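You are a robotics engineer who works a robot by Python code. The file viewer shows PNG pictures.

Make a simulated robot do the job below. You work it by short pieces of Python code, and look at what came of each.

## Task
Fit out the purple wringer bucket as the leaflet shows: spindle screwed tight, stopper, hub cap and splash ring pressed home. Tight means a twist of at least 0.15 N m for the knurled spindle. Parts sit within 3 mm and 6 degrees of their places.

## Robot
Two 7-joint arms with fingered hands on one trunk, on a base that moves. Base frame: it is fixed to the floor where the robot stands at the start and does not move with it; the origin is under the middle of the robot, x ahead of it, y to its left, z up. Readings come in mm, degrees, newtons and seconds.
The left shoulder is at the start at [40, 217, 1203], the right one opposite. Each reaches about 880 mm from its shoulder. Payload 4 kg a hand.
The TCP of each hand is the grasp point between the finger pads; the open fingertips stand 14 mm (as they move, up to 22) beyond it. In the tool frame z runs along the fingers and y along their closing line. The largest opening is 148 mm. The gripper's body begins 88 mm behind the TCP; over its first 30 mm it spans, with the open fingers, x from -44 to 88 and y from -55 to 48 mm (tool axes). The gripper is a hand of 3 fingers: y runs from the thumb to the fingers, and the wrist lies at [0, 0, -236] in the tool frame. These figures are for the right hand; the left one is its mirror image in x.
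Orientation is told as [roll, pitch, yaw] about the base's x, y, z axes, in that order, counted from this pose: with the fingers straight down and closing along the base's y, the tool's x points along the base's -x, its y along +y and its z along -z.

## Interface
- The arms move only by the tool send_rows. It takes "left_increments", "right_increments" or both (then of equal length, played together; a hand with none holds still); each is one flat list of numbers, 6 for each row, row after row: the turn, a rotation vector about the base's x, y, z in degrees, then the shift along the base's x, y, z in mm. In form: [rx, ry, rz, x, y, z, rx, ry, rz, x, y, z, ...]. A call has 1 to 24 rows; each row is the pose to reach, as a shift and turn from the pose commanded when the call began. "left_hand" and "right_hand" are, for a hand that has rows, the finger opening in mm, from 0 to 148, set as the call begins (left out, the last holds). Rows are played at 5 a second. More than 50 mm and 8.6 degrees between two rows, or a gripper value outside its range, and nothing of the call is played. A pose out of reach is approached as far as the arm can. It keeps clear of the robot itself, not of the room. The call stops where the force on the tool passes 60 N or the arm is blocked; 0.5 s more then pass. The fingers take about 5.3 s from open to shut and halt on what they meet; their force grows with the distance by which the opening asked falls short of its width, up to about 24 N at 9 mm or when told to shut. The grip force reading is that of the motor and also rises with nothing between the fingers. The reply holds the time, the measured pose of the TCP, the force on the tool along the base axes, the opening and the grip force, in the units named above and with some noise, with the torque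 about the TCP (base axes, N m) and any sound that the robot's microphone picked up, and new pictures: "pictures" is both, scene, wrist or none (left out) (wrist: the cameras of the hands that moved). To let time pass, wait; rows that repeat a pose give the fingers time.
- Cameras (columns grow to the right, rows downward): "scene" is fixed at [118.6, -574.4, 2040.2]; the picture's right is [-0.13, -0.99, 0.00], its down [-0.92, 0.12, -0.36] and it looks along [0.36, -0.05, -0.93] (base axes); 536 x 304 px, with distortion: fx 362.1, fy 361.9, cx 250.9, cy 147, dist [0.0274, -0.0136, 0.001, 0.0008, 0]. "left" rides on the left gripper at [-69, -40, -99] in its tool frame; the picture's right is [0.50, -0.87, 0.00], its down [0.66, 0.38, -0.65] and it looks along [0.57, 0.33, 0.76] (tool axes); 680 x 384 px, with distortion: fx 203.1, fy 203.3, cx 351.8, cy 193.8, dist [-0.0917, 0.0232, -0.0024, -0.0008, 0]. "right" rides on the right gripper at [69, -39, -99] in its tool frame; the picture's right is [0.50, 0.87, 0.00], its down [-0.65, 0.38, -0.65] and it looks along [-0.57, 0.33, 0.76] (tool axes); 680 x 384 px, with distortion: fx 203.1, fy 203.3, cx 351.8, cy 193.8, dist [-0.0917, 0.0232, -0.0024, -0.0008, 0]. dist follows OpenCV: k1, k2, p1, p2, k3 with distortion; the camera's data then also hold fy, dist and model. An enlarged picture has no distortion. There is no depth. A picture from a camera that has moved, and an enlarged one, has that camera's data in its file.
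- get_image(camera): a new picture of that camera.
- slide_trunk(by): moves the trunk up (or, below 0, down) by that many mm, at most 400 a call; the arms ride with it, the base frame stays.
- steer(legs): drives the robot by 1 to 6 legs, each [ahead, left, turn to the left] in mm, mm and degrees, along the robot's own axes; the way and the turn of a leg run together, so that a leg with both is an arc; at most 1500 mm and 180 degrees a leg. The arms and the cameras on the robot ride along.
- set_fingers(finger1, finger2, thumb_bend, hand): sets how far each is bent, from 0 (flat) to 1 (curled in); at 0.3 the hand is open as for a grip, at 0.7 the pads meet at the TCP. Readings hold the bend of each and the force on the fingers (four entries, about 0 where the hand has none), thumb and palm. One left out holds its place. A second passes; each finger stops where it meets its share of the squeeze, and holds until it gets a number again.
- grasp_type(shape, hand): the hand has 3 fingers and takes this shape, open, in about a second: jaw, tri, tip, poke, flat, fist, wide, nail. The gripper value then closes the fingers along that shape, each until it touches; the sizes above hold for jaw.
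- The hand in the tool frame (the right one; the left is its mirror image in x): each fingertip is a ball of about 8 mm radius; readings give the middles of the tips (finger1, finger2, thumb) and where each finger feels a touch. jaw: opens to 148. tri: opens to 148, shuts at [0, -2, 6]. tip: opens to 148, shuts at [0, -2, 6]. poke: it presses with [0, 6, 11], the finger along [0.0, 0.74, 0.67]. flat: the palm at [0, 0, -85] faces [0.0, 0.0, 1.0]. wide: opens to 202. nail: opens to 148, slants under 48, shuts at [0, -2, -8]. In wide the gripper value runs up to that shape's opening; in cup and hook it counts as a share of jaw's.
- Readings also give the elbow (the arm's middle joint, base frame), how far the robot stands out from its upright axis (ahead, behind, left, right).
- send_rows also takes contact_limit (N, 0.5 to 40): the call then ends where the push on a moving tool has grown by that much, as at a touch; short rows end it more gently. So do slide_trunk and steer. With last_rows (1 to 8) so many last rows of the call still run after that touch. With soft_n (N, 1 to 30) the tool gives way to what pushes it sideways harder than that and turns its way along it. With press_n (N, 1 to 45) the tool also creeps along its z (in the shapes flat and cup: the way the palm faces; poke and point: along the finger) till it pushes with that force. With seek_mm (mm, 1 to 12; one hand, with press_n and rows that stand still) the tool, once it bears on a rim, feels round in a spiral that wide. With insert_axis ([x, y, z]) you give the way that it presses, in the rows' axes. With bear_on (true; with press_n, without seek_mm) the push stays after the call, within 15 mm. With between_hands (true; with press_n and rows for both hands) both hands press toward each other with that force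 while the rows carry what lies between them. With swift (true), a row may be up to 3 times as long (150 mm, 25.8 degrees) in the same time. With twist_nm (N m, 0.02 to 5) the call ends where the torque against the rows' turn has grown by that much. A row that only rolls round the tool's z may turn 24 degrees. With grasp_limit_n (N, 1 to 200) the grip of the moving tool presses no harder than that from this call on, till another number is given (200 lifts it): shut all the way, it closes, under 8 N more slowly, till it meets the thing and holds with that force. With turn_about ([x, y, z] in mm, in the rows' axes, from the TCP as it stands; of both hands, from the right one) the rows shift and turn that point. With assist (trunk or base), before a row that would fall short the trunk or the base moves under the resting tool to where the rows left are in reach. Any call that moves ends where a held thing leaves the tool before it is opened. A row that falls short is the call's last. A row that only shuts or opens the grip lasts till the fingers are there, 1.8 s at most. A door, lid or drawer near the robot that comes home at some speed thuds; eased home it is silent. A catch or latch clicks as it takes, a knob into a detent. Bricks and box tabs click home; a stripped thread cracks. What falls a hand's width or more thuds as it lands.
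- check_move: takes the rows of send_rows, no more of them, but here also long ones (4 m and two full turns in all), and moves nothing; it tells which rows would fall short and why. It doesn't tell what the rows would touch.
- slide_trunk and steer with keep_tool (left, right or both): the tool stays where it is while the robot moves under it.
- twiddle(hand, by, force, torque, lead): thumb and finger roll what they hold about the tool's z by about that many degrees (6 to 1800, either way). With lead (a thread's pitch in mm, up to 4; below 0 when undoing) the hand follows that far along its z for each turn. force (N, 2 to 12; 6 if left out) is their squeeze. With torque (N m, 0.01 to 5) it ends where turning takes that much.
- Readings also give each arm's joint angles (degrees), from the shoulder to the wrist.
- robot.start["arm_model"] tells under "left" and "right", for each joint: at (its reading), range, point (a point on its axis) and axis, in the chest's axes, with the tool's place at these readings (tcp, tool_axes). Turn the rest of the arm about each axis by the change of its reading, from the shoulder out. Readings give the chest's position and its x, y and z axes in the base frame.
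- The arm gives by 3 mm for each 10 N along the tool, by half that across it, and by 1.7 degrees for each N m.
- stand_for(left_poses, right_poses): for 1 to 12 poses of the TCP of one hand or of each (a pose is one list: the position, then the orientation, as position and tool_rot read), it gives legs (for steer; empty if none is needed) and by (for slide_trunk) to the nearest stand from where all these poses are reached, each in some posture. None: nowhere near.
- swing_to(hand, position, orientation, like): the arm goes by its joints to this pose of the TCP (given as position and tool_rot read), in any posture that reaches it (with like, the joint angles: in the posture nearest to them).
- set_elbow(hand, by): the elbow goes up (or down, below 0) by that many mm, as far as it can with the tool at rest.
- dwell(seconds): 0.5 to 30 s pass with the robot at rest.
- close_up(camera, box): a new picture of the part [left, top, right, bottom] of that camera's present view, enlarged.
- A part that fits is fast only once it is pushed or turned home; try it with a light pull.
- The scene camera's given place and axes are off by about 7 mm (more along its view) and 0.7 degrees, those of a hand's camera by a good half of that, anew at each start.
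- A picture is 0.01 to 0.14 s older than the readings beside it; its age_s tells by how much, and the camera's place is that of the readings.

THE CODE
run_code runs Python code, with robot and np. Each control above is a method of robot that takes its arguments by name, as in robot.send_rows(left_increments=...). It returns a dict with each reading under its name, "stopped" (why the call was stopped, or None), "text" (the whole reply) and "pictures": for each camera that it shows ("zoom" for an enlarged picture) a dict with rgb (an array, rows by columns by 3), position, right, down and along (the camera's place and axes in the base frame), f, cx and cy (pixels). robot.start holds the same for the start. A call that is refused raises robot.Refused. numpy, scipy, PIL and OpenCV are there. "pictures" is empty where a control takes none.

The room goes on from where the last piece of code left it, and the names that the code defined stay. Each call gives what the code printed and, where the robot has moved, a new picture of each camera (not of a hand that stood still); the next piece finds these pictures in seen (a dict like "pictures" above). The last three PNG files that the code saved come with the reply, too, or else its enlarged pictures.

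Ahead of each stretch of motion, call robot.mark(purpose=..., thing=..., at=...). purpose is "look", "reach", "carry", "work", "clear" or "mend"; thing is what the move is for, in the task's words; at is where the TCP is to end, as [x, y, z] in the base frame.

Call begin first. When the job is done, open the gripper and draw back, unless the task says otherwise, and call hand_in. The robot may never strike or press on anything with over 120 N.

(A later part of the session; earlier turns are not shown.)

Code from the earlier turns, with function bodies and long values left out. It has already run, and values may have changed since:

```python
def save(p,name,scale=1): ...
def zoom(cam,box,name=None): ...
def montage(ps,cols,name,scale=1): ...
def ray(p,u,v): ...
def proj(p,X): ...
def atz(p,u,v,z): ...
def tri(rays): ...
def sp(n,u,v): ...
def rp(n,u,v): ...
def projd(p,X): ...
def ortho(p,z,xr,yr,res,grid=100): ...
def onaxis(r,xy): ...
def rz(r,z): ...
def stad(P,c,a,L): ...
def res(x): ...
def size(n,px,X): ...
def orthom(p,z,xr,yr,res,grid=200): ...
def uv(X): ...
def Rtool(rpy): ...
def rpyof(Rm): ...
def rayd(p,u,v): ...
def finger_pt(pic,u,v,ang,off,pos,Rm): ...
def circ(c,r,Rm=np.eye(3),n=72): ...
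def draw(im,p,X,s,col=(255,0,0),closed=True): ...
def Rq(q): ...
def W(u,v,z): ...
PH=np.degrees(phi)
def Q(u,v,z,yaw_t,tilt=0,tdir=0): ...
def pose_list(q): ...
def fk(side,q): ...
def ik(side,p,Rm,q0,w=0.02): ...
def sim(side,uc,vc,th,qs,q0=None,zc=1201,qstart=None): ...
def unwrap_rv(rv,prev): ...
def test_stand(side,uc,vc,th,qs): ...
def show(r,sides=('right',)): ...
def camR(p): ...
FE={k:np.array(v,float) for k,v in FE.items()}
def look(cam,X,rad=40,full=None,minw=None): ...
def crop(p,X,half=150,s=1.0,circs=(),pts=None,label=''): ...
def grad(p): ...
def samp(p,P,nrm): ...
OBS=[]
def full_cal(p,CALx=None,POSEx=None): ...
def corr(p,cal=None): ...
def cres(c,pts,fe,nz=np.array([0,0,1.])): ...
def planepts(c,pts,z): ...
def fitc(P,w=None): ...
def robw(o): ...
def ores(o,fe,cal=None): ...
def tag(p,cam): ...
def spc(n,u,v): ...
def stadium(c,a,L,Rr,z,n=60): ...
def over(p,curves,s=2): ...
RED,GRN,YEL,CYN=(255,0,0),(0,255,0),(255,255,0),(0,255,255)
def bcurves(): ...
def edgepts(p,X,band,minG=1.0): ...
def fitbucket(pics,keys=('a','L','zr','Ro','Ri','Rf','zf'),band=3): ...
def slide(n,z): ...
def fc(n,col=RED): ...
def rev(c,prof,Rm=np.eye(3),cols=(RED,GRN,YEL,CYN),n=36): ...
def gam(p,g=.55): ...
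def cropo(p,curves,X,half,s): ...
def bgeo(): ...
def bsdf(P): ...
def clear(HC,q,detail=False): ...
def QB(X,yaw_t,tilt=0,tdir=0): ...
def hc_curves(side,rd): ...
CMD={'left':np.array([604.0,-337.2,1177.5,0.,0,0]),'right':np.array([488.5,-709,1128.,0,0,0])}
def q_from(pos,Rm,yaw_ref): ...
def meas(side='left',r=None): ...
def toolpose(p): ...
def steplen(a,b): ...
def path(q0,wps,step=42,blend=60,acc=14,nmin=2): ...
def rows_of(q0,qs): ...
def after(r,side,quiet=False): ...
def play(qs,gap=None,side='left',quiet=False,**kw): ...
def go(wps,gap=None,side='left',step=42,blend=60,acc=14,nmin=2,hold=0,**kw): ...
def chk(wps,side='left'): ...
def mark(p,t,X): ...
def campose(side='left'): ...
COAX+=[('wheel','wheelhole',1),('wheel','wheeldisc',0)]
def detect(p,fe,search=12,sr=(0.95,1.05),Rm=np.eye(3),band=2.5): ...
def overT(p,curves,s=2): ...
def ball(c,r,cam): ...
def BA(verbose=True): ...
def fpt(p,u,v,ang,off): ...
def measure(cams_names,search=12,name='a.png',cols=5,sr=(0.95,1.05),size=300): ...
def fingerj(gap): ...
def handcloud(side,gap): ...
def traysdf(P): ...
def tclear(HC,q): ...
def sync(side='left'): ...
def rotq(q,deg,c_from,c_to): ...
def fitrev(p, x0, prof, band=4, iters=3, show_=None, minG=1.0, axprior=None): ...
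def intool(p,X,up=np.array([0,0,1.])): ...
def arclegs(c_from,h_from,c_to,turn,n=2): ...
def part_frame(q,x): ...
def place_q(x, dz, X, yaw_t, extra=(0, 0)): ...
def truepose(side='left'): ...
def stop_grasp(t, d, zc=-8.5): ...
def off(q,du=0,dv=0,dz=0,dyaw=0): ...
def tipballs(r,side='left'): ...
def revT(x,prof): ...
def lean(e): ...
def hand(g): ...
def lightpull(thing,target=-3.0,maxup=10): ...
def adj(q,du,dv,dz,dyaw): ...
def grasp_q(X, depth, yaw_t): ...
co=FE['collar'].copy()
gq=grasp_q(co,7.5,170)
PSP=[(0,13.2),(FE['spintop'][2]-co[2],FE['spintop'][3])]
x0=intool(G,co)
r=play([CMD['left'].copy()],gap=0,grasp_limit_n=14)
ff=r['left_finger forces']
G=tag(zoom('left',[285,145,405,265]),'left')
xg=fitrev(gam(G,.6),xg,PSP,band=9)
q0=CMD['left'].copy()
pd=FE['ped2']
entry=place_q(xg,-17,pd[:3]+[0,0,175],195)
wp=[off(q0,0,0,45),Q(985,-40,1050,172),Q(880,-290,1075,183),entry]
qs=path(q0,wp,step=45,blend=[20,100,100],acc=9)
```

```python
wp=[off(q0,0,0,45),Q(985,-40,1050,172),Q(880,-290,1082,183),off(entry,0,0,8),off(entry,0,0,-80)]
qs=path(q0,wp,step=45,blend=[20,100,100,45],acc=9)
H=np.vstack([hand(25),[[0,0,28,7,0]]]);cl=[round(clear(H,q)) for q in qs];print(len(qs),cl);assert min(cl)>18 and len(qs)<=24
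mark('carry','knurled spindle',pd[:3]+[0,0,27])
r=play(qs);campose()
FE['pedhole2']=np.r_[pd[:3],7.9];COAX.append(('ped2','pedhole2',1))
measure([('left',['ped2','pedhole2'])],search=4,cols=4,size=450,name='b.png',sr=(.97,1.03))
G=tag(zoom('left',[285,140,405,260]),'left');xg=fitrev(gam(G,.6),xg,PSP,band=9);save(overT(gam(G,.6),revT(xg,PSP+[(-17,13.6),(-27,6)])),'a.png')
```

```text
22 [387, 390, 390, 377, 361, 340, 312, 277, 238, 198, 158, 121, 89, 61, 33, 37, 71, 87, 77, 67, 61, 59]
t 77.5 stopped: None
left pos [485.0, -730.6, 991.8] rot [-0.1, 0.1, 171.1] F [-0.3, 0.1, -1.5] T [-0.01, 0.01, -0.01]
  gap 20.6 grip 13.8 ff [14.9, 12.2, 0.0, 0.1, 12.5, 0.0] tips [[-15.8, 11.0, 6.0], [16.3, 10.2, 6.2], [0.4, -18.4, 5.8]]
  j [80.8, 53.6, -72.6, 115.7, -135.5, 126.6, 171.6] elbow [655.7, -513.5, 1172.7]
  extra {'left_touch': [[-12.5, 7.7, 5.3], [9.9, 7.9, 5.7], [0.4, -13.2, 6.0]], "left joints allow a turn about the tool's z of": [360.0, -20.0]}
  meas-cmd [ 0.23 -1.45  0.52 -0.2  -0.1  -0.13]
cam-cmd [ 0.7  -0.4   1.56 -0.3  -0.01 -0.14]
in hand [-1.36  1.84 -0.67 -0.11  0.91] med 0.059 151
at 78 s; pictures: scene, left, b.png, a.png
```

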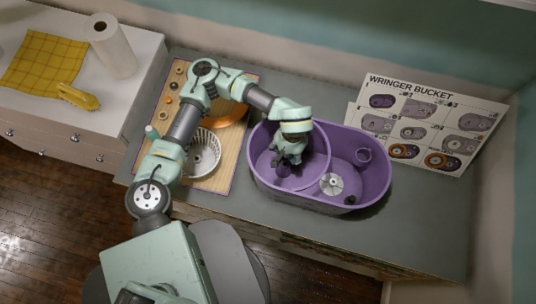

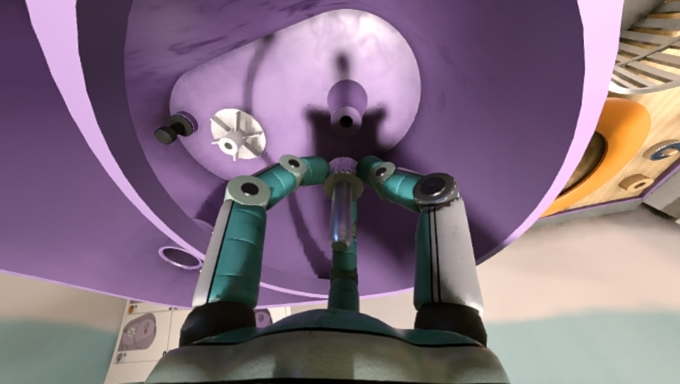

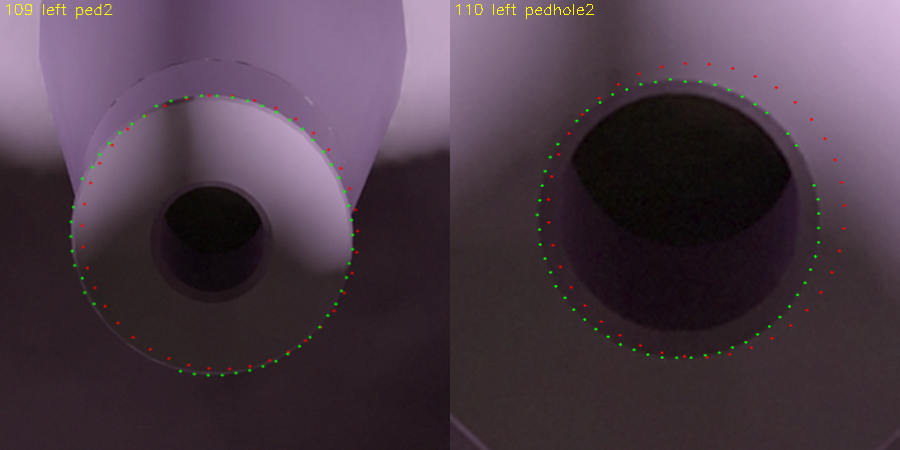

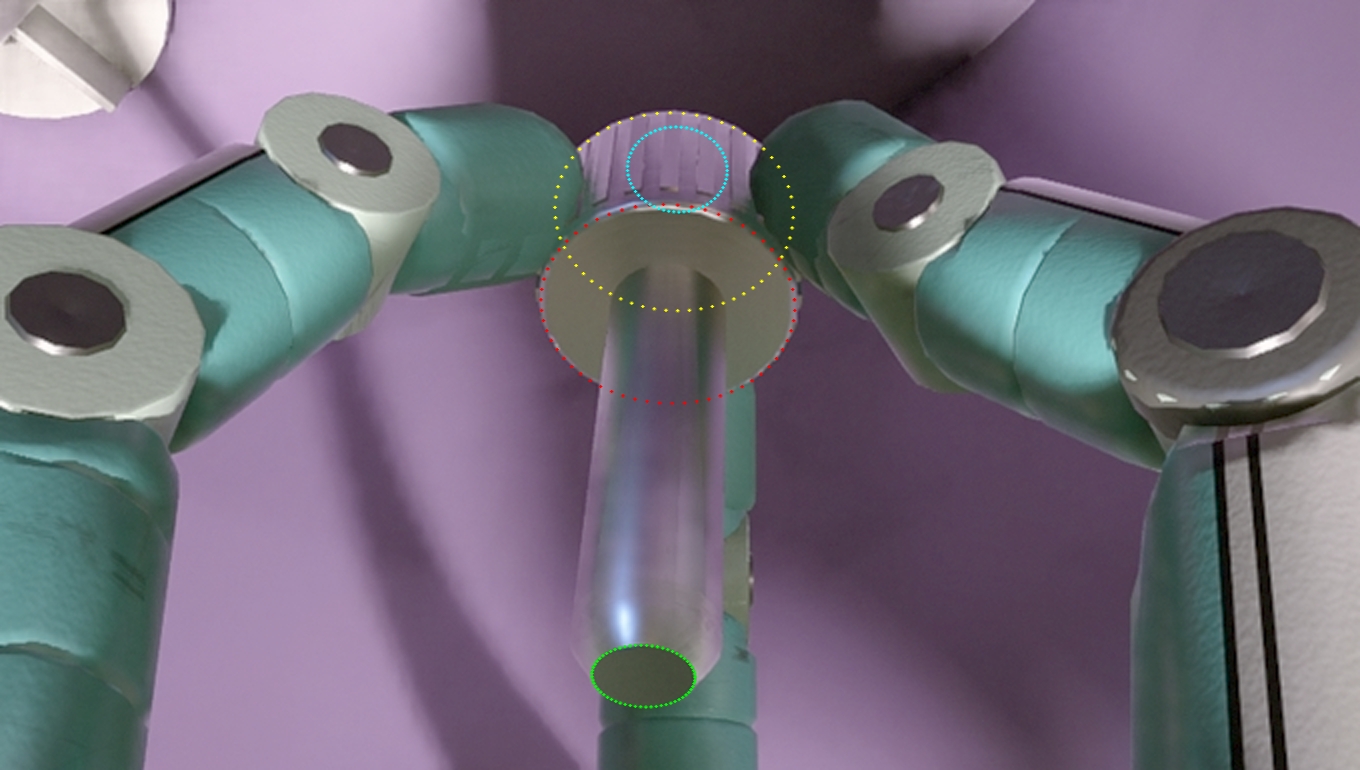

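```python
OBS[109]['s']=2
BA(['ped2','pedhole2']);pd=FE['ped2'].copy();CMD['left']=truepose()
tq=place_q(xg,-17,pd[:3]+[0,0,19],180)
r=go([tq],step=20,acc=7);campose()
G=tag(zoom('left',[280,120,410,250]),'left');xg=fitrev(gam(G,.6),xg,PSP,band=7)
measure([(gam(G,.5),['ped2'])],search=3,cols=4,size=450,name='b.png',sr=(.99,1.02))
o,Rm=part_frame(q_from(*toolpose(G),CMD['left'][3]),xg)
save(over(gam(G,.45),rev(o,PSP+[(-17,13.6)],Rm)+[fc('ped2',CYN),fc('pedhole2',CYN)]),'a.png')
```

```text
ped2 [ 483.52 -730.2   879.83   16.72] sd [0.44 0.43 0.66] uv [ 736.24 -474.27]
pedhole2 [ 483.51 -730.21  879.86    7.48] sd [0.46 0.44 0.82] uv [ 736.24 -474.27]
left [ 4.3  -0.78 -7.21 -0.07 -0.26  0.2 ] [0.1  0.1  0.1  0.06 0.05 0.06]
pose rms [0.46 0.5  0.45 0.02 0.02 0.03] now [ 0.58 -0.25  0.03  0.01  0.02  0.01] bad []
true-cmd [ 0.95  0.21  1.36 -0.29 -0.01 -0.17]
t 79.5 stopped: None
left pos [485.7, -731.2, 914.1] rot [-0.1, -0.9, 156.5] F [-0.8, 0.9, -1.4] T [0.02, 0.03, 0.0]
  gap 21.3 grip 13.8 ff [15.5, 12.0, 0.1, 0.1, 12.8, 0.0] tips [[-15.8, 11.0, 6.0], [16.3, 10.2, 6.2], [0.4, -18.4, 5.8]]
  j [71.6, 53.7, -75.2, 114.4, -137.4, 115.1, 161.5] elbow [657.7, -504.9, 1136.9]
  extra {'left_touch': [[-11.8, 7.4, 6.1], [11.0, 8.4, 6.1], [-0.5, -13.3, 5.8]], "left joints allow a turn about the tool's z of": [350.0, -30.0]}
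  meas-cmd [ 0.21 -2.15 -1.04  0.2  -0.01  0.01]
cam-cmd [-0.35 -1.05 -1.22  0.11  0.    0.07]
in hand [-2.36  1.02 -1.84  0.57  0.98] med 0.071 127
at 79 s; pictures: scene, left, b.png, a.png
```

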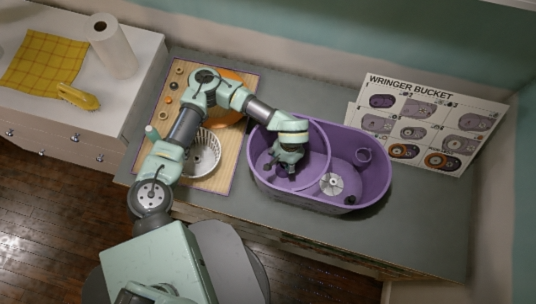

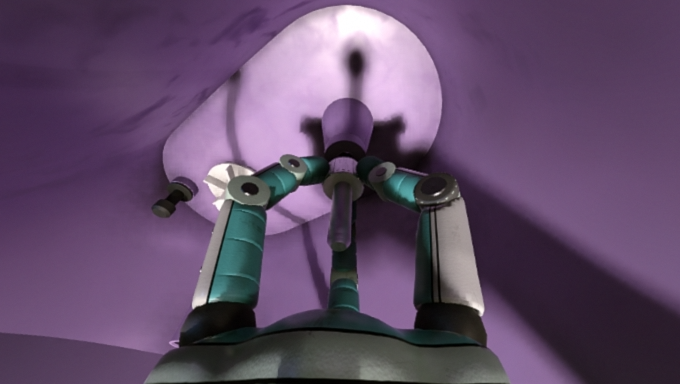

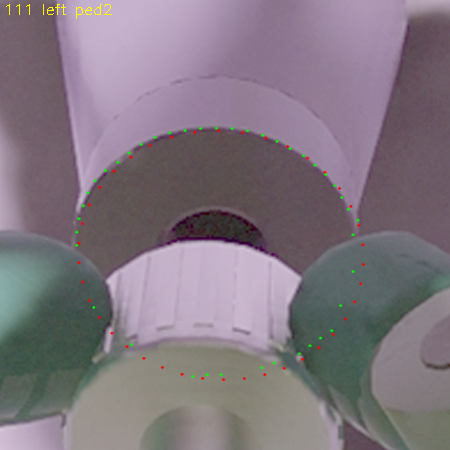

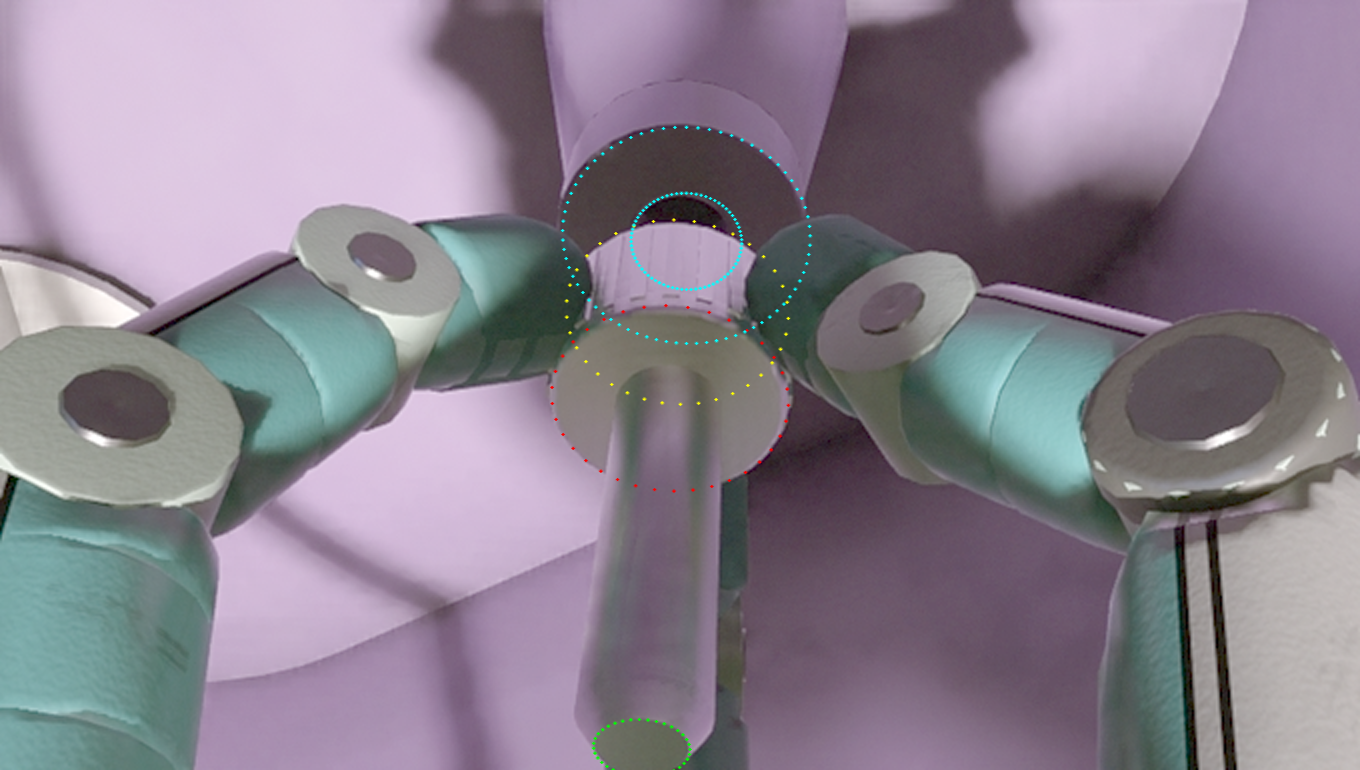

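```python
OBS[111]['ok']=False
xg=np.array([-1.5,1.5,-.7,.4,.9]);q=campose();q[:3]+=0.4*G['right'];CMD['left']=q
def upright_q(x,dz,X,yaw_t):
    q=np.r_[0,0,0,yaw_t+PH,0,0];o,Rm=part_frame(q,x);q[:3]=np.array(X[:3])-(o+Rm[:,2]*dz);return q
wp=[upright_q(xg,-27,pd[:3]+[0,0,h],180) for h in (5,-11)]
r=go(wp,step=3,acc=3,blend=2,contact_limit=3)
def spin_state(name='a.png'):
    global xg
    G=tag(zoom('left',[280,125,410,260]),'left');xg=fitrev(gam(G,.6),xg,PSP,band=7);o,Rm=part_frame(q_from(*toolpose(G),CMD['left'][3]),xg)
    print('collar bottom above pedestal',o-17*Rm[:,2]-pd[:3],'tilt',np.degrees(Rm[:2,2]))
    save(over(gam(G,.45),rev(o,PSP+[(-17,13.6)],Rm)+[fc('ped2',CYN)]),name);return G
G=spin_state()
```

```text
cam-cmd [-0.35 -1.05 -1.22  0.11  0.    0.07]
t 81.5 stopped: stopped in row 7 (left hand): the force on the tool changed by as much as was asked; the commanded pose now lies on the row's line, as far along as the tool got
left pos [485.5, -731.1, 902.9] rot [0.0, 0.0, 156.5] F [-0.4, 0.4, -1.6] T [0.01, 0.04, 0.01]
  gap 21.6 grip 13.7 ff [16.0, 12.3, 0.0, 0.0, 12.4, 0.0] tips [[-15.8, 11.0, 6.0], [16.3, 10.2, 6.2], [0.4, -18.4, 5.8]]
  j [70.4, 53.5, -75.6, 114.9, -139.0, 114.1, 162.6] elbow [653.8, -502.1, 1130.5]
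  extra {'left_touch': [[-12.5, 8.0, 6.6], [11.4, 7.8, 6.1], [-0.2, -13.4, 5.6]], "left joints allow a turn about the tool's z of": [350.0, -30.0], 'stopped in row 7 (left hand)': "the force on the tool changed by as much as was asked; the commanded pose now lies on the row's line, as far along as the tool got"}
  meas-cmd [0. 0. 0. 0. 0. 0.]
in hand [-1.91  1.01 -1.67  0.05  0.21] med 0.081 160
collar bottom above pedestal [-1.6  -0.27  7.86] tilt [-0.23  0.13]
at 81 s; pictures: scene, left, a.png
```

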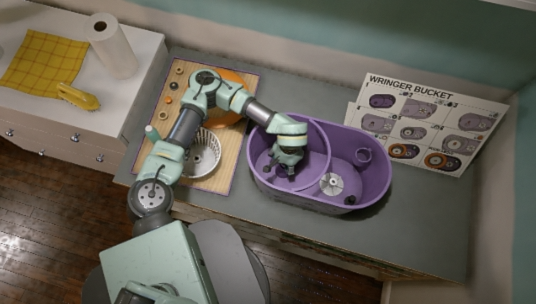

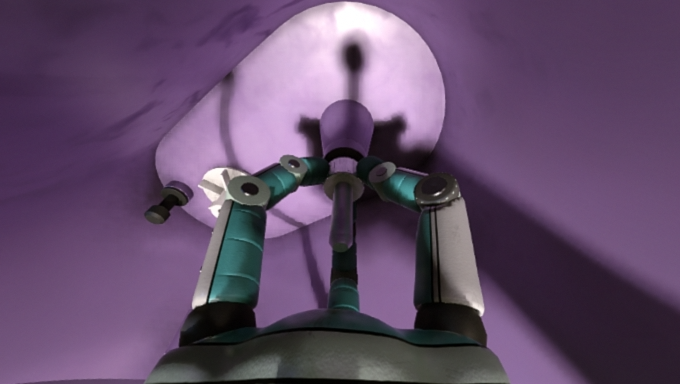

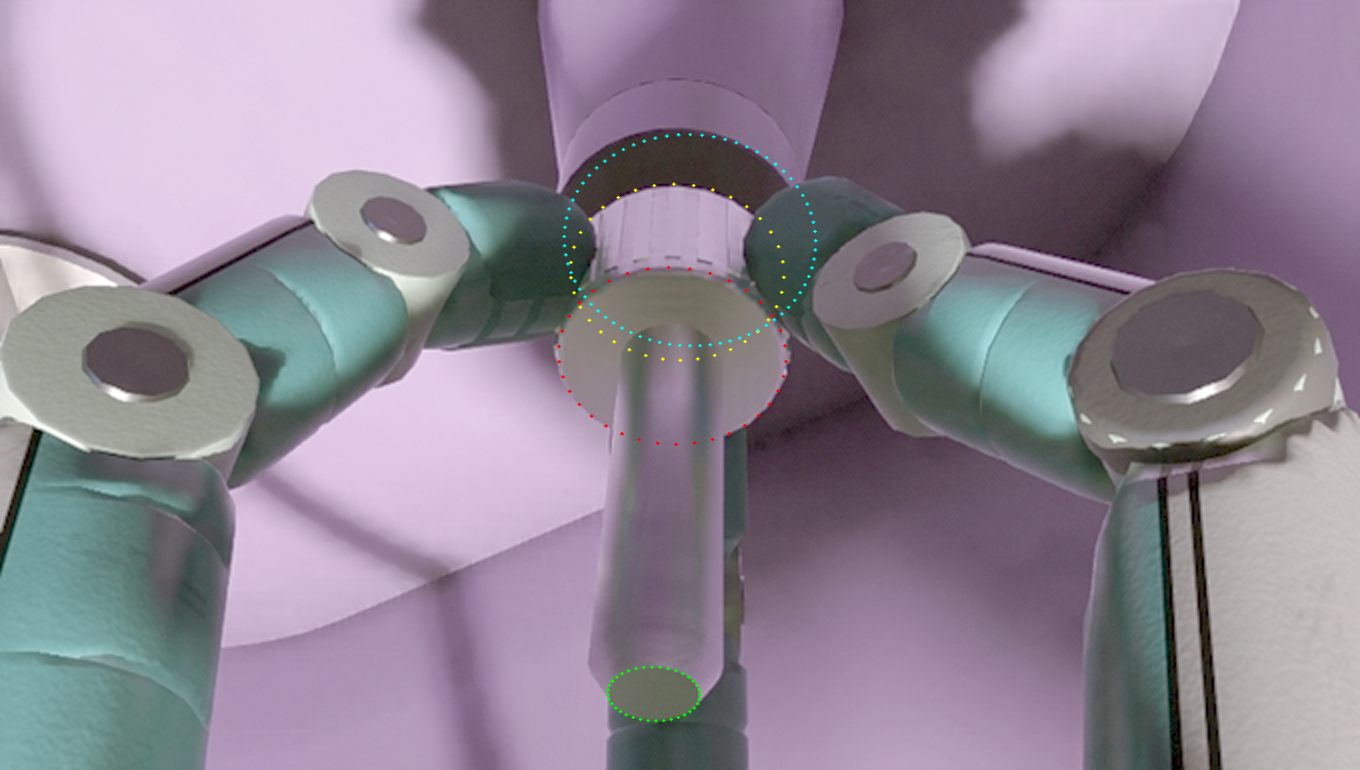

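```python
def roll(deg,step=20,pre=0,**kw):
    q0=CMD['left'].copy();n=int(np.ceil(abs(deg)/step))+1
    v=np.ones(n);v[0]=v[-1]=.5;a=np.cumsum(v)/v.sum()*deg
    qs=np.array([q0]*pre+[off(q0,0,0,0,x) for x in a]);qs[:,4:]=0;CMD['left'][4:]=0
    r=play(qs,**kw);return r
mark('work','knurled spindle',CMD['left']-[0,0,8,0,0,0])
r=roll(-322,18,press_n=4,twist_nm=0.15);G=spin_state()
```

```text
t 85.9 stopped: None
left pos [483.8, -730.1, 900.4] rot [0.0, 0.3, -166.1] F [1.2, 1.0, 3.7] T [-0.03, 0.0, 0.03]
  gap 21.8 grip 13.9 ff [16.0, 13.6, 0.0, 0.0, 12.7, 0.0] tips [[-15.8, 11.0, 6.0], [16.3, 10.2, 6.2], [0.5, -17.3, 5.6]]
  j [102.3, 50.5, -120.2, 114.8, -114.7, 80.6, -142.1] elbow [649.7, -529.1, 1244.4]
  extra {'left_touch': [[-12.6, 8.4, 6.0], [11.0, 8.4, 5.9], [-0.5, -12.5, 5.1]], "left joints allow a turn about the tool's z of": [30.0, -350.0]}
  meas-cmd [0. 0. 0. 0. 0. 0.]
in hand [-1.62  1.51 -1.75 -0.08 -0.15] med 0.089 162
collar bottom above pedestal [ 0.05 -1.88  7.06] tilt [-0.13  0.13]
at 86 s; pictures: scene, left, a.png
```

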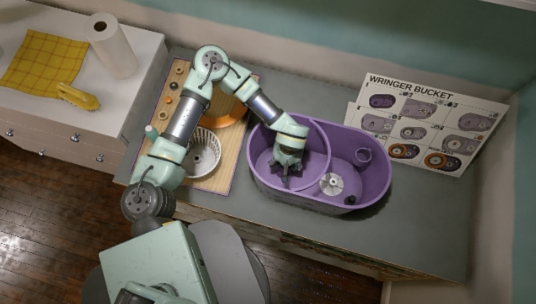

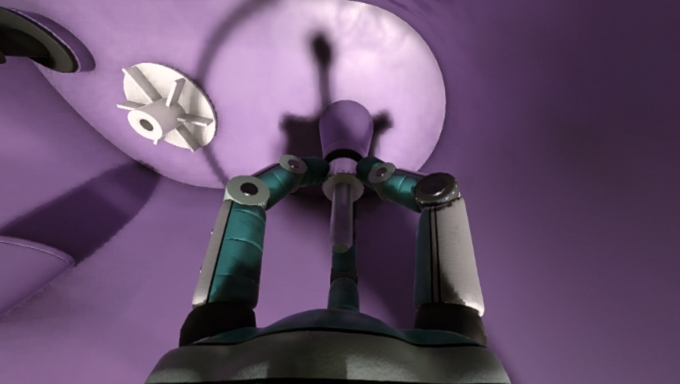

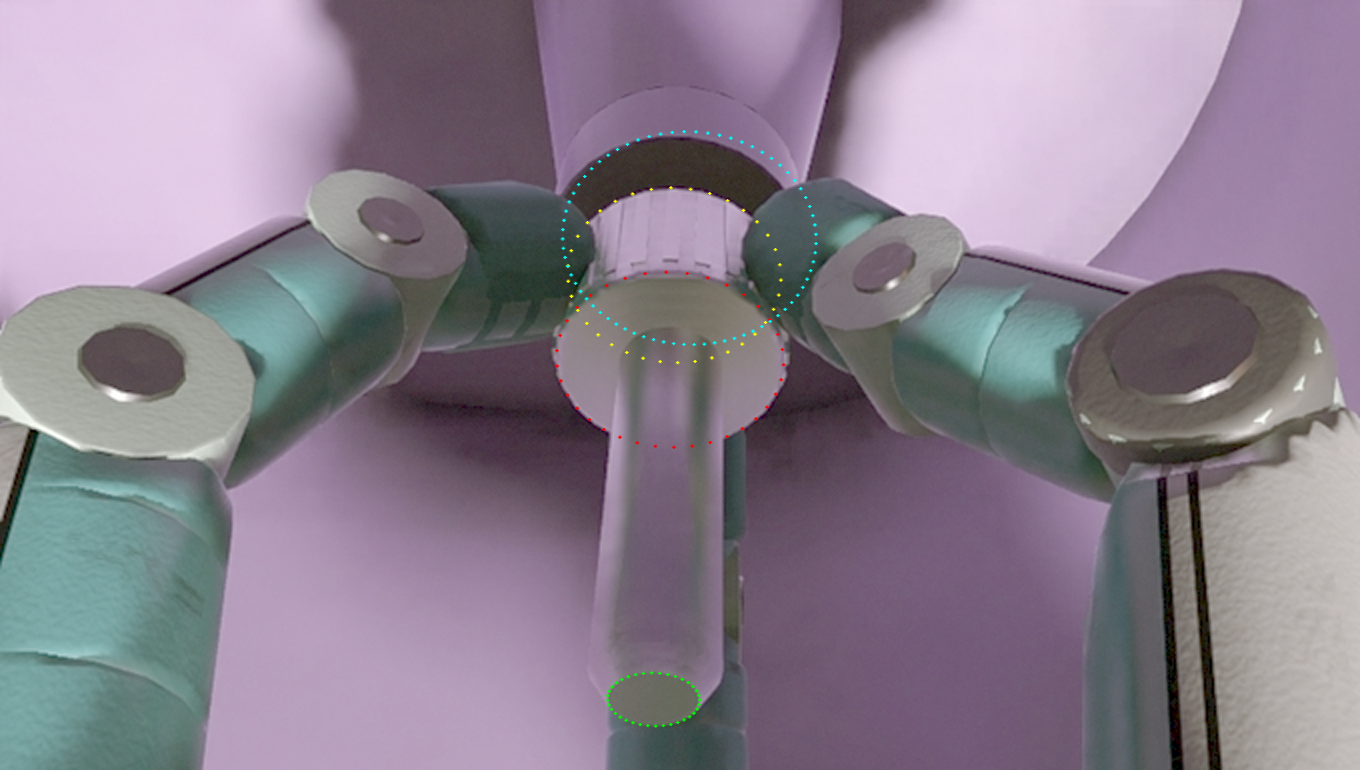

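```python
def stroke(back,deg,dz_open,step=20,twist=.15,lat=(0,0)):
    q0=CMD['left'].copy();q0[4:]=0;CMD['left']=q0.copy()
    n=int(np.ceil((back-18)/23));a=np.r_[np.linspace(7,back-11,n+1),back]
    qs=np.array([q0]+[q0+[lat[0],lat[1],dz_open,x,0,0] for x in a])
    r=play(qs,gap=35,quiet=True);al=r["left joints allow a turn about the tool's z of"];print('back',r['left_position'],r['left_joint angles'][-1],al,r['stopped'])
    r=play([CMD['left'].copy()],gap=0,quiet=True);print('grip',r['left_finger forces'],r.get('left_mean force'),r.get('left_touch'))
    ff=r['left_finger forces'];assert min(ff[0],ff[1],ff[4])>4
    q0=CMD['left'].copy();n=int(np.ceil((deg-16)/step));a=np.r_[np.linspace(7,deg-9,n+1),deg]
    qs=np.array([q0+[0,0,-1.8,-x,0,0] for x in a])
    return play(qs,twist_nm=twist)
r=stroke(315,328,2.0,lat=(.3,.3));G=spin_state()
```

```text
back [484.3, -730.5, 902.9] 153.4 [350.0, -30.0] None
grip [11.9, 12.6, 0.1, 0.0, 11.6, 0.1] [-0.06, -0.08, 0.27] [[-12.3, 7.3, 6.2], [11.8, 6.9, 5.6], [0.4, -13.3, 5.5]]
t 96.6 stopped: None
left pos [483.6, -730.1, 901.0] rot [-0.1, 0.1, -179.0] F [-1.6, -2.2, -0.1] T [-0.05, -0.01, 0.03]
  gap 23.2 grip 13.8 ff [14.5, 14.0, 0.0, 0.0, 11.0, 0.0] tips [[-15.9, 8.7, 6.6], [15.7, 8.4, 6.1], [0.2, -18.0, 5.2]]
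  j [103.6, 50.2, -121.9, 114.9, -113.7, 79.2, -154.8] elbow [651.5, -529.1, 1245.4]
  extra {'left_touch': [[-11.9, 7.3, 6.1], [12.1, 7.8, 6.5], [-0.2, -13.5, 5.2]], "left joints allow a turn about the tool's z of": [20.0, -360.0]}
  meas-cmd [-0.5 -0.3  0.4  0.1 -0.1 -0.1]
in hand [-2.    0.99 -1.28 -0.26  0.02] med 0.082 159
collar bottom above pedestal [-0.62 -0.67  5.88] tilt [-0.15  0.25]
at 97 s; pictures: scene, left, a.png
```

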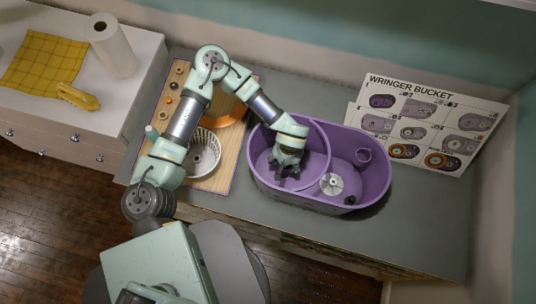

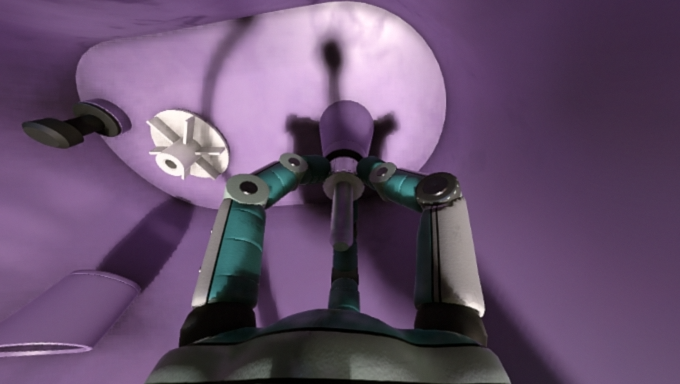

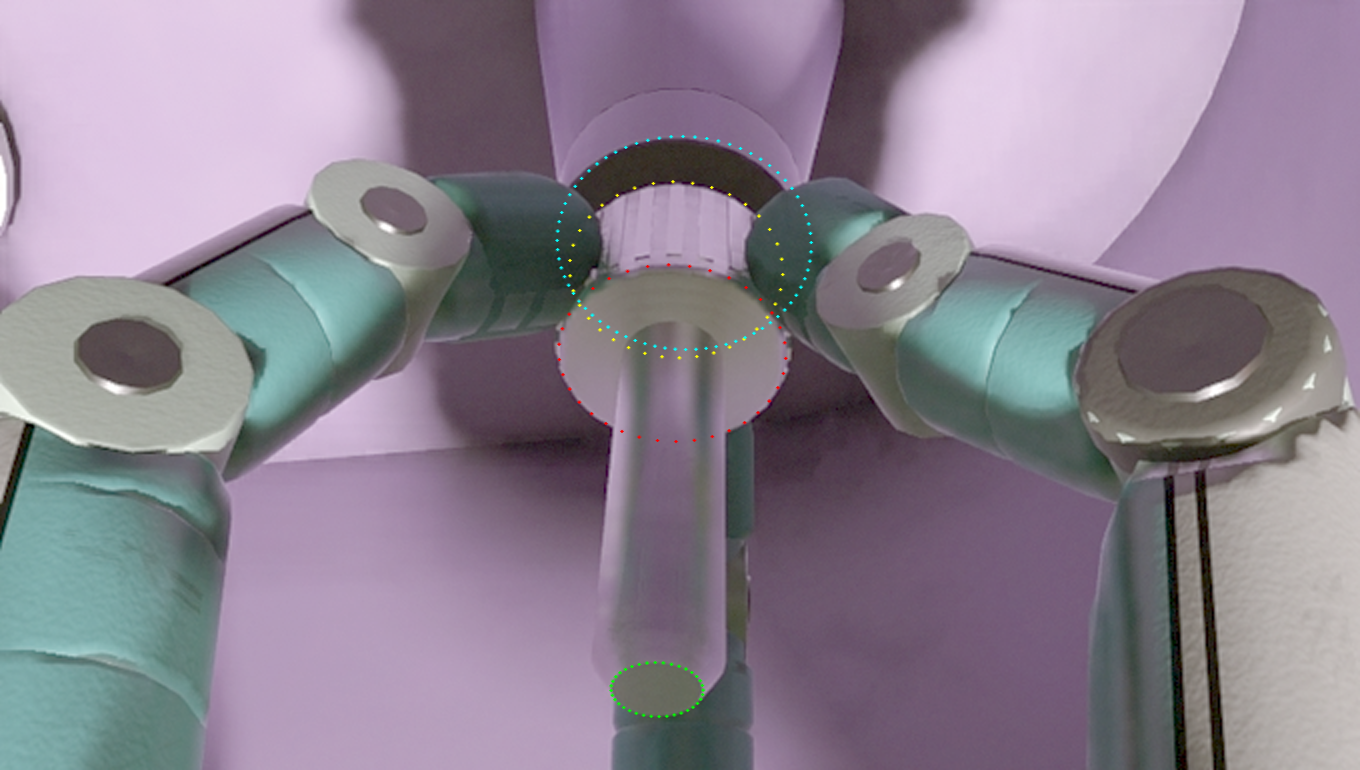

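```python
r=stroke(335,335,-.7,lat=(-.2,-.3))
if not r['stopped']: r=stroke(335,335,.1)
G=spin_state()
```

```text
back [484.1, -729.5, 900.0] 159.6 [350.0, -30.0] None
grip [9.6, 9.8, 0.0, 0.0, 7.7, 0.0] [0.11, -0.43, 0.13] [[-12.1, 6.0, 6.3], [12.2, 5.7, 5.5], [-0.7, -12.9, 5.5]]
t 106.9 stopped: None
left pos [484.0, -729.8, 897.4] rot [0.2, 0.1, -178.6] F [-0.5, -0.8, 1.4] T [-0.03, 0.02, 0.04]
  gap 22.6 grip 14.1 ff [14.4, 14.1, 0.1, 0.1, 12.1, 0.0] tips [[-16.1, 9.2, 6.0], [15.3, 8.5, 6.1], [0.1, -17.6, 5.8]]
  j [102.2, 50.3, -121.3, 114.7, -114.7, 78.9, -154.0] elbow [649.4, -529.3, 1246.4]
  extra {'left_touch': [[-11.7, 6.3, 5.6], [12.1, 7.2, 6.3], [-0.5, -13.0, 5.0]], "left joints allow a turn about the tool's z of": [20.0, -360.0]}
  meas-cmd [ 0.1  0.3 -0.7  0.5 -0.1  0.2]
back [483.3, -731.3, 897.4] 160.4 [350.0, -30.0] None
grip [12.4, 12.4, 0.0, 0.0, 11.5, 0.0] [-0.12, -0.24, 0.27] [[-11.4, 6.2, 4.9], [11.8, 6.9, 4.8], [0.5, -12.6, 4.8]]
t 117.0 stopped: None
left pos [484.2, -731.3, 896.3] rot [0.0, 0.0, -178.6] F [0.0, -0.3, -0.2] T [-0.02, 0.04, 0.02]
  gap 24.8 grip 14.4 ff [13.3, 13.0, 0.0, 0.1, 10.8, 0.2] tips [[-16.5, 9.3, 4.5], [15.2, 10.2, 4.8], [-0.2, -17.7, 5.7]]
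  j [102.8, 50.0, -122.3, 114.6, -114.0, 78.1, -153.7] elbow [647.4, -533.9, 1244.5]
  extra {'left_touch': [[-12.4, 7.3, 5.5], [12.2, 6.7, 5.1], [-0.3, -12.9, 5.7]], "left joints allow a turn about the tool's z of": [20.0, -360.0]}
  meas-cmd [ 0.3 -1.2 -0.1  0.5  0.   0. ]
in hand [-1.53  1.07 -2.53 -0.16  0.29] med 0.088 160
collar bottom above pedestal [-0.71 -1.9   2.87] tilt [-0.23  0.22]
at 117 s; pictures: scene, left, a.png
```

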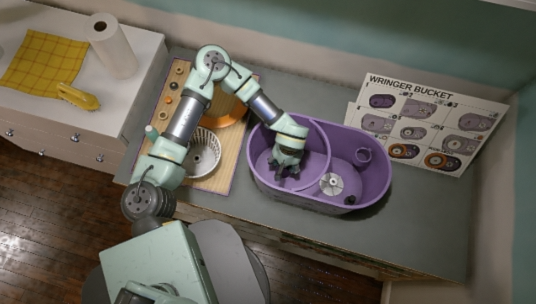

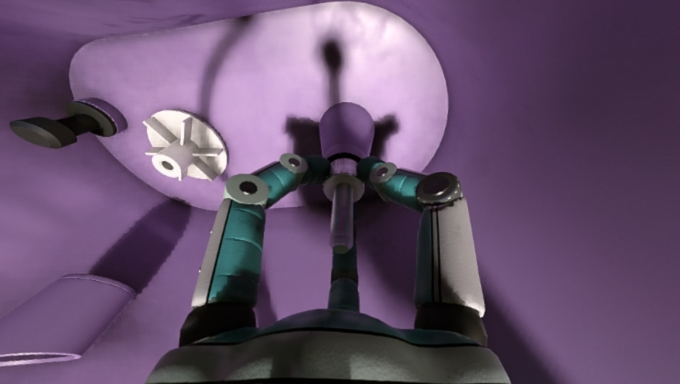

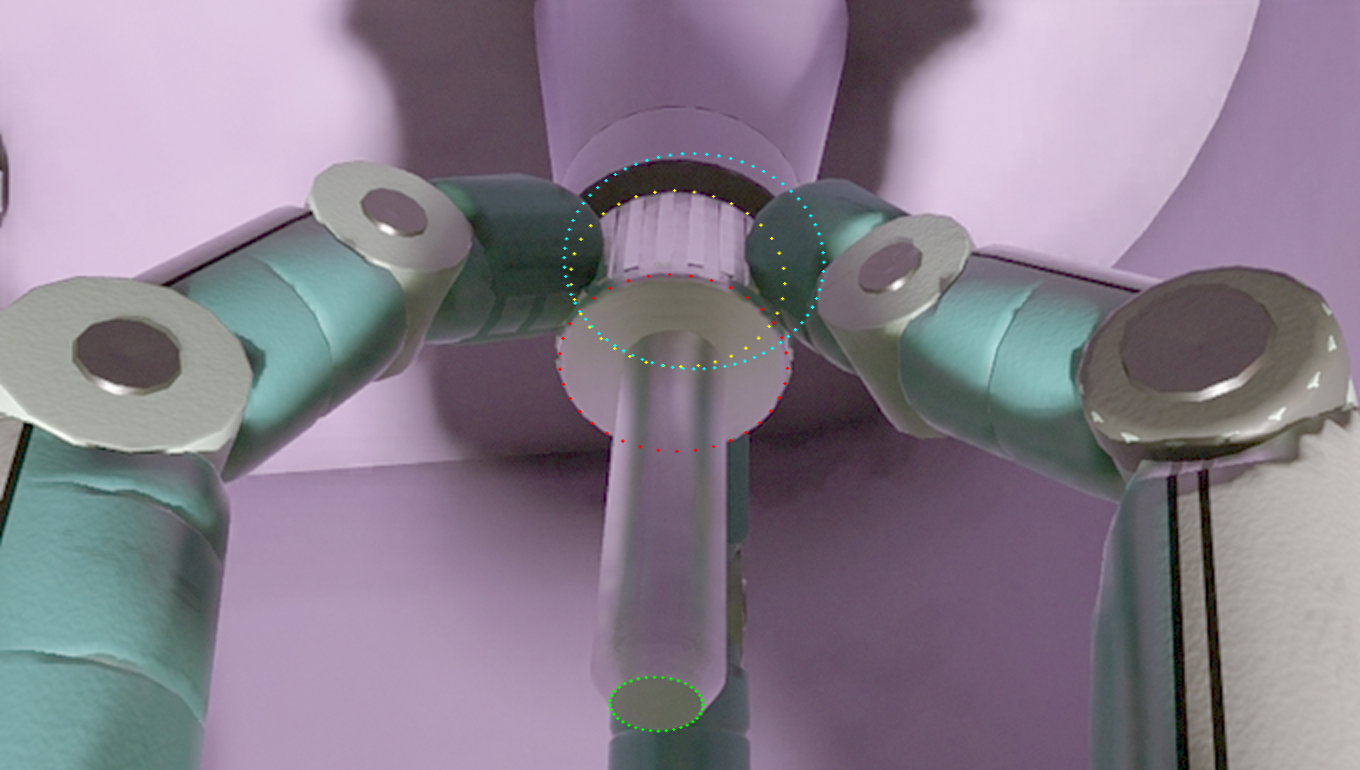

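```python
r=stroke(335,335,.5,step=15,twist=.12)
G=spin_state()
```

```text
back [483.2, -729.6, 897.7] 160.5 [350.0, -30.0] None
grip [10.2, 11.0, 0.1, 0.1, 8.2, 0.0] [0.11, -0.54, 0.2] [[-10.4, 7.0, 6.5], [12.8, 6.8, 5.6], [1.3, -12.9, 5.0]]
t 126.2 stopped: stopped in row 11 (left hand): the torque grew by the amount asked; the commanded pose is now the measured one
left pos [483.9, -731.1, 895.4] rot [0.3, -0.3, 20.7] F [-2.3, -2.8, 1.1] T [0.02, -0.03, 0.21]
  gap 23.2 grip 14.4 ff [16.4, 13.2, 0.0, 0.0, 13.2, 0.1] tips [[-15.2, 12.0, 5.5], [17.0, 6.7, 5.0], [0.1, -18.0, 5.1]]
  j [83.7, 53.7, -95.2, 114.3, -128.1, 99.1, 35.8] elbow [654.2, -515.7, 1173.6]
  extra {'left_touch': [[-10.5, 8.9, 6.1], [11.9, 5.4, 4.7], [-0.3, -13.1, 4.7]], "left joints allow a turn about the tool's z of": [220.0, -160.0], 'stopped in row 11 (left hand)': 'the torque grew by the amount asked; the commanded pose is now the measured one'}
  meas-cmd [0. 0. 0. 0. 0. 0.]
in hand [-1.86  1.29 -1.41  0.47  0.16] med 0.065 159
collar bottom above pedestal [0.35 1.2  0.31] tilt [-0.16  0.03]
at 126 s; pictures: scene, left, a.png
```

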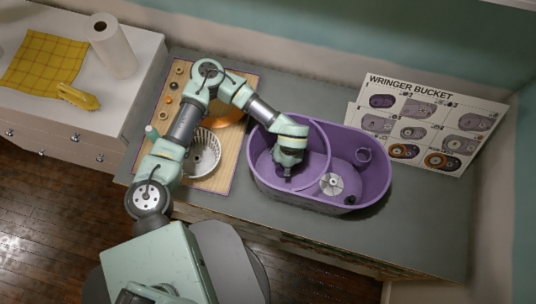

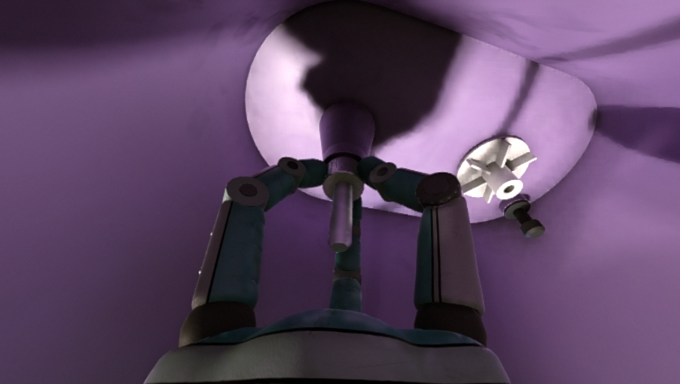

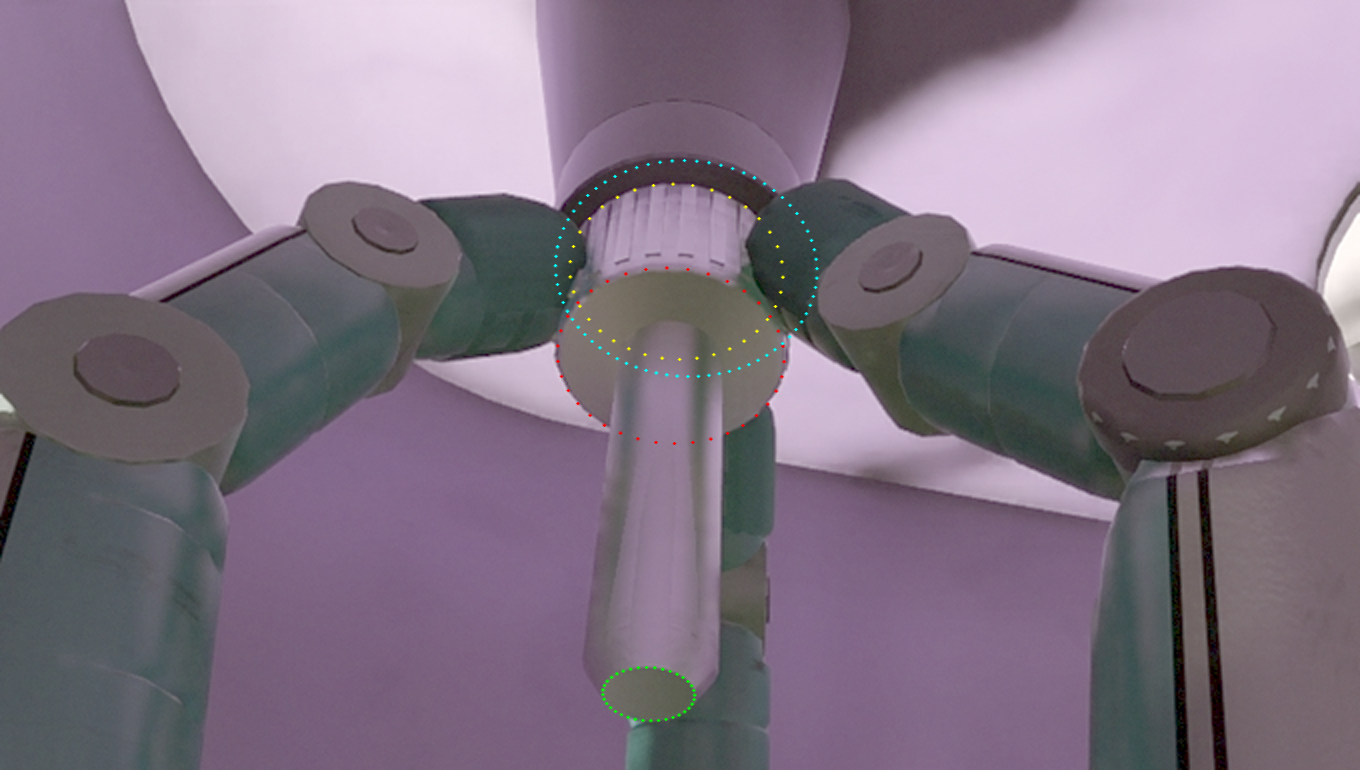

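```python
Z=tag(zoom('left',[315,140,375,185]),'left');print(r['text'].split('right_position')[0][:400])
acc_=np.mean([zoom('left',[315,140,375,185])['rgb'].astype(float) for i in range(4)],0);Z['rgb']=acc_.astype(np.uint8)
save(gam(Z,.45),'a.png',2)
Zs=look('scene',pd[:3],35);save(over(gam(Zs,.5),[fc('ped2',CYN)],2.5),'b.png')
```

```text
clock: 126.2
left_position: [483.9, -731.1, 895.4]
left_tool_rot: [0.3, -0.3, 20.7]
left_contact_force: [-2.3, -2.8, 1.1]
left_torque: [0.02, -0.03, 0.21]
left_finger_gap: 23.2
left_gripper_force: 14.4
left_shape: jaw
left_bend: [0.64, 0.65, 0.63]
left_finger forces: [16.4, 13.2, 0.0, 0.0, 13.2, 0.1]
left_fingertips: [[-15.2, 12.0, 5.5], [17.0, 6.7, 5.0], [0.1, -18.0, 5.1]]
left_touch: [[-10.5, 8.
at 126 s; pictures: a.png, b.png
```

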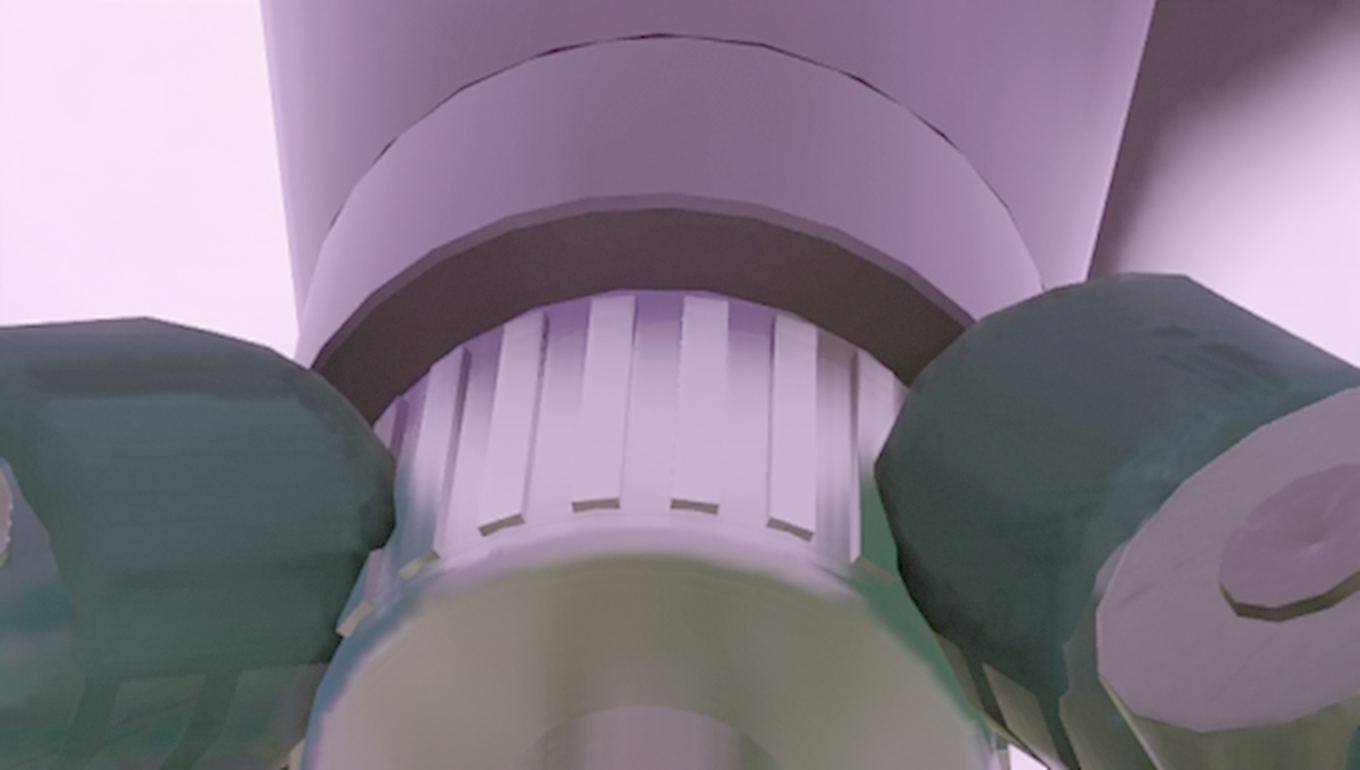

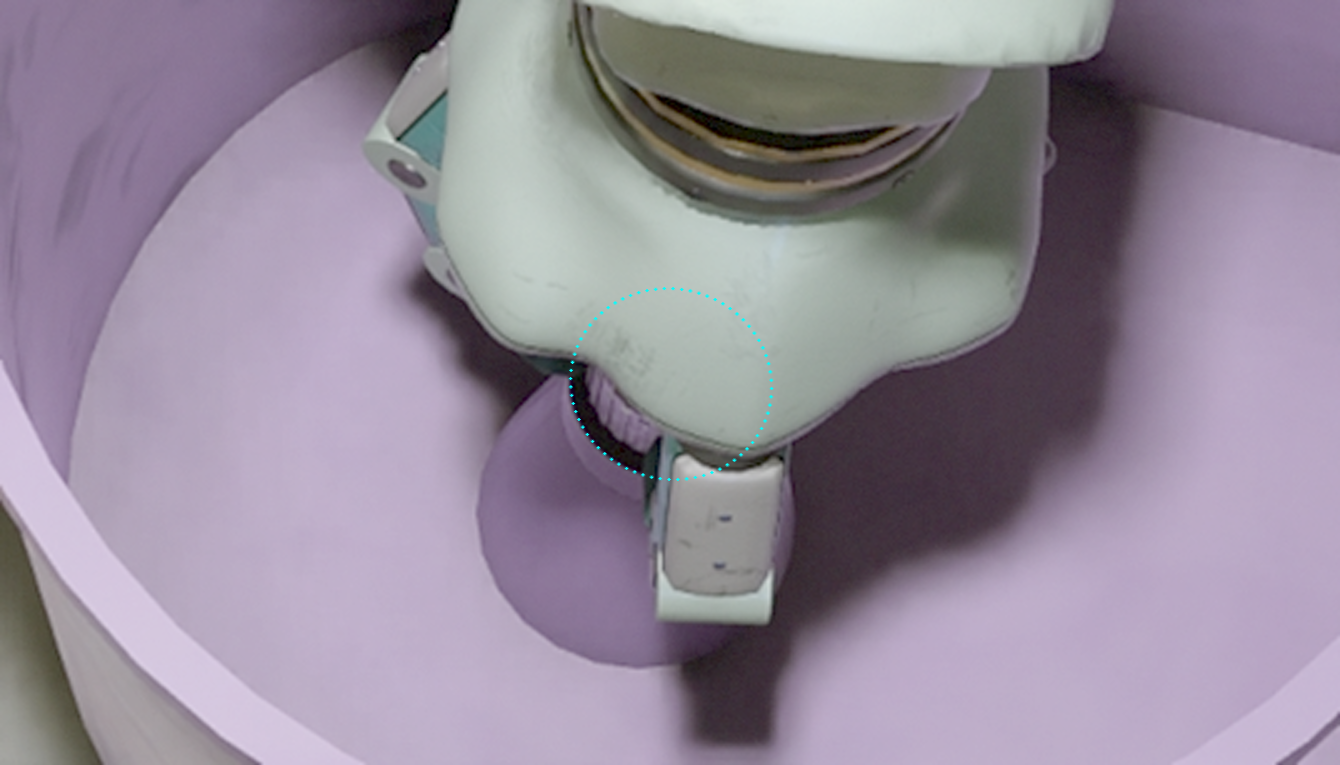

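```python
q0=CMD['left'].copy();q0[4:]=0;CMD['left']=q0.copy()
r=play(np.array([q0+[-.4,-.5,0,-x,0,0] for x in (1.5,3,4.5,6)]),twist_nm=.07)
G=spin_state()
```

```text
t 127.9 stopped: None
left pos [485.1, -730.7, 896.6] rot [0.5, -0.3, 14.8] F [4.6, 3.4, 2.3] T [0.06, 0.07, -0.16]
  gap 21.2 grip 13.7 ff [10.6, 20.2, 0.0, 0.1, 11.9, 0.0] tips [[-14.4, -3.6, 2.7], [4.4, 18.0, 3.1], [0.0, -18.3, 6.0]]
  j [84.4, 53.8, -96.1, 114.1, -127.5, 98.7, 29.8] elbow [659.1, -515.9, 1175.7]
  extra {'left_touch': [[-10.1, -1.3, 3.2], [4.6, 12.8, 3.8], [-0.2, -14.4, 5.4]], "left joints allow a turn about the tool's z of": [210.0, -170.0]}
  meas-cmd [ 1.6   0.9   1.2   0.1  -0.16 -0.56]
in hand [-1.26 -1.42 -4.29  2.11  3.83] med 0.127 105
collar bottom above pedestal [ 2.1  -0.49  4.56] tilt [3.09 2.57]
at 128 s; pictures: scene, left, a.png
```

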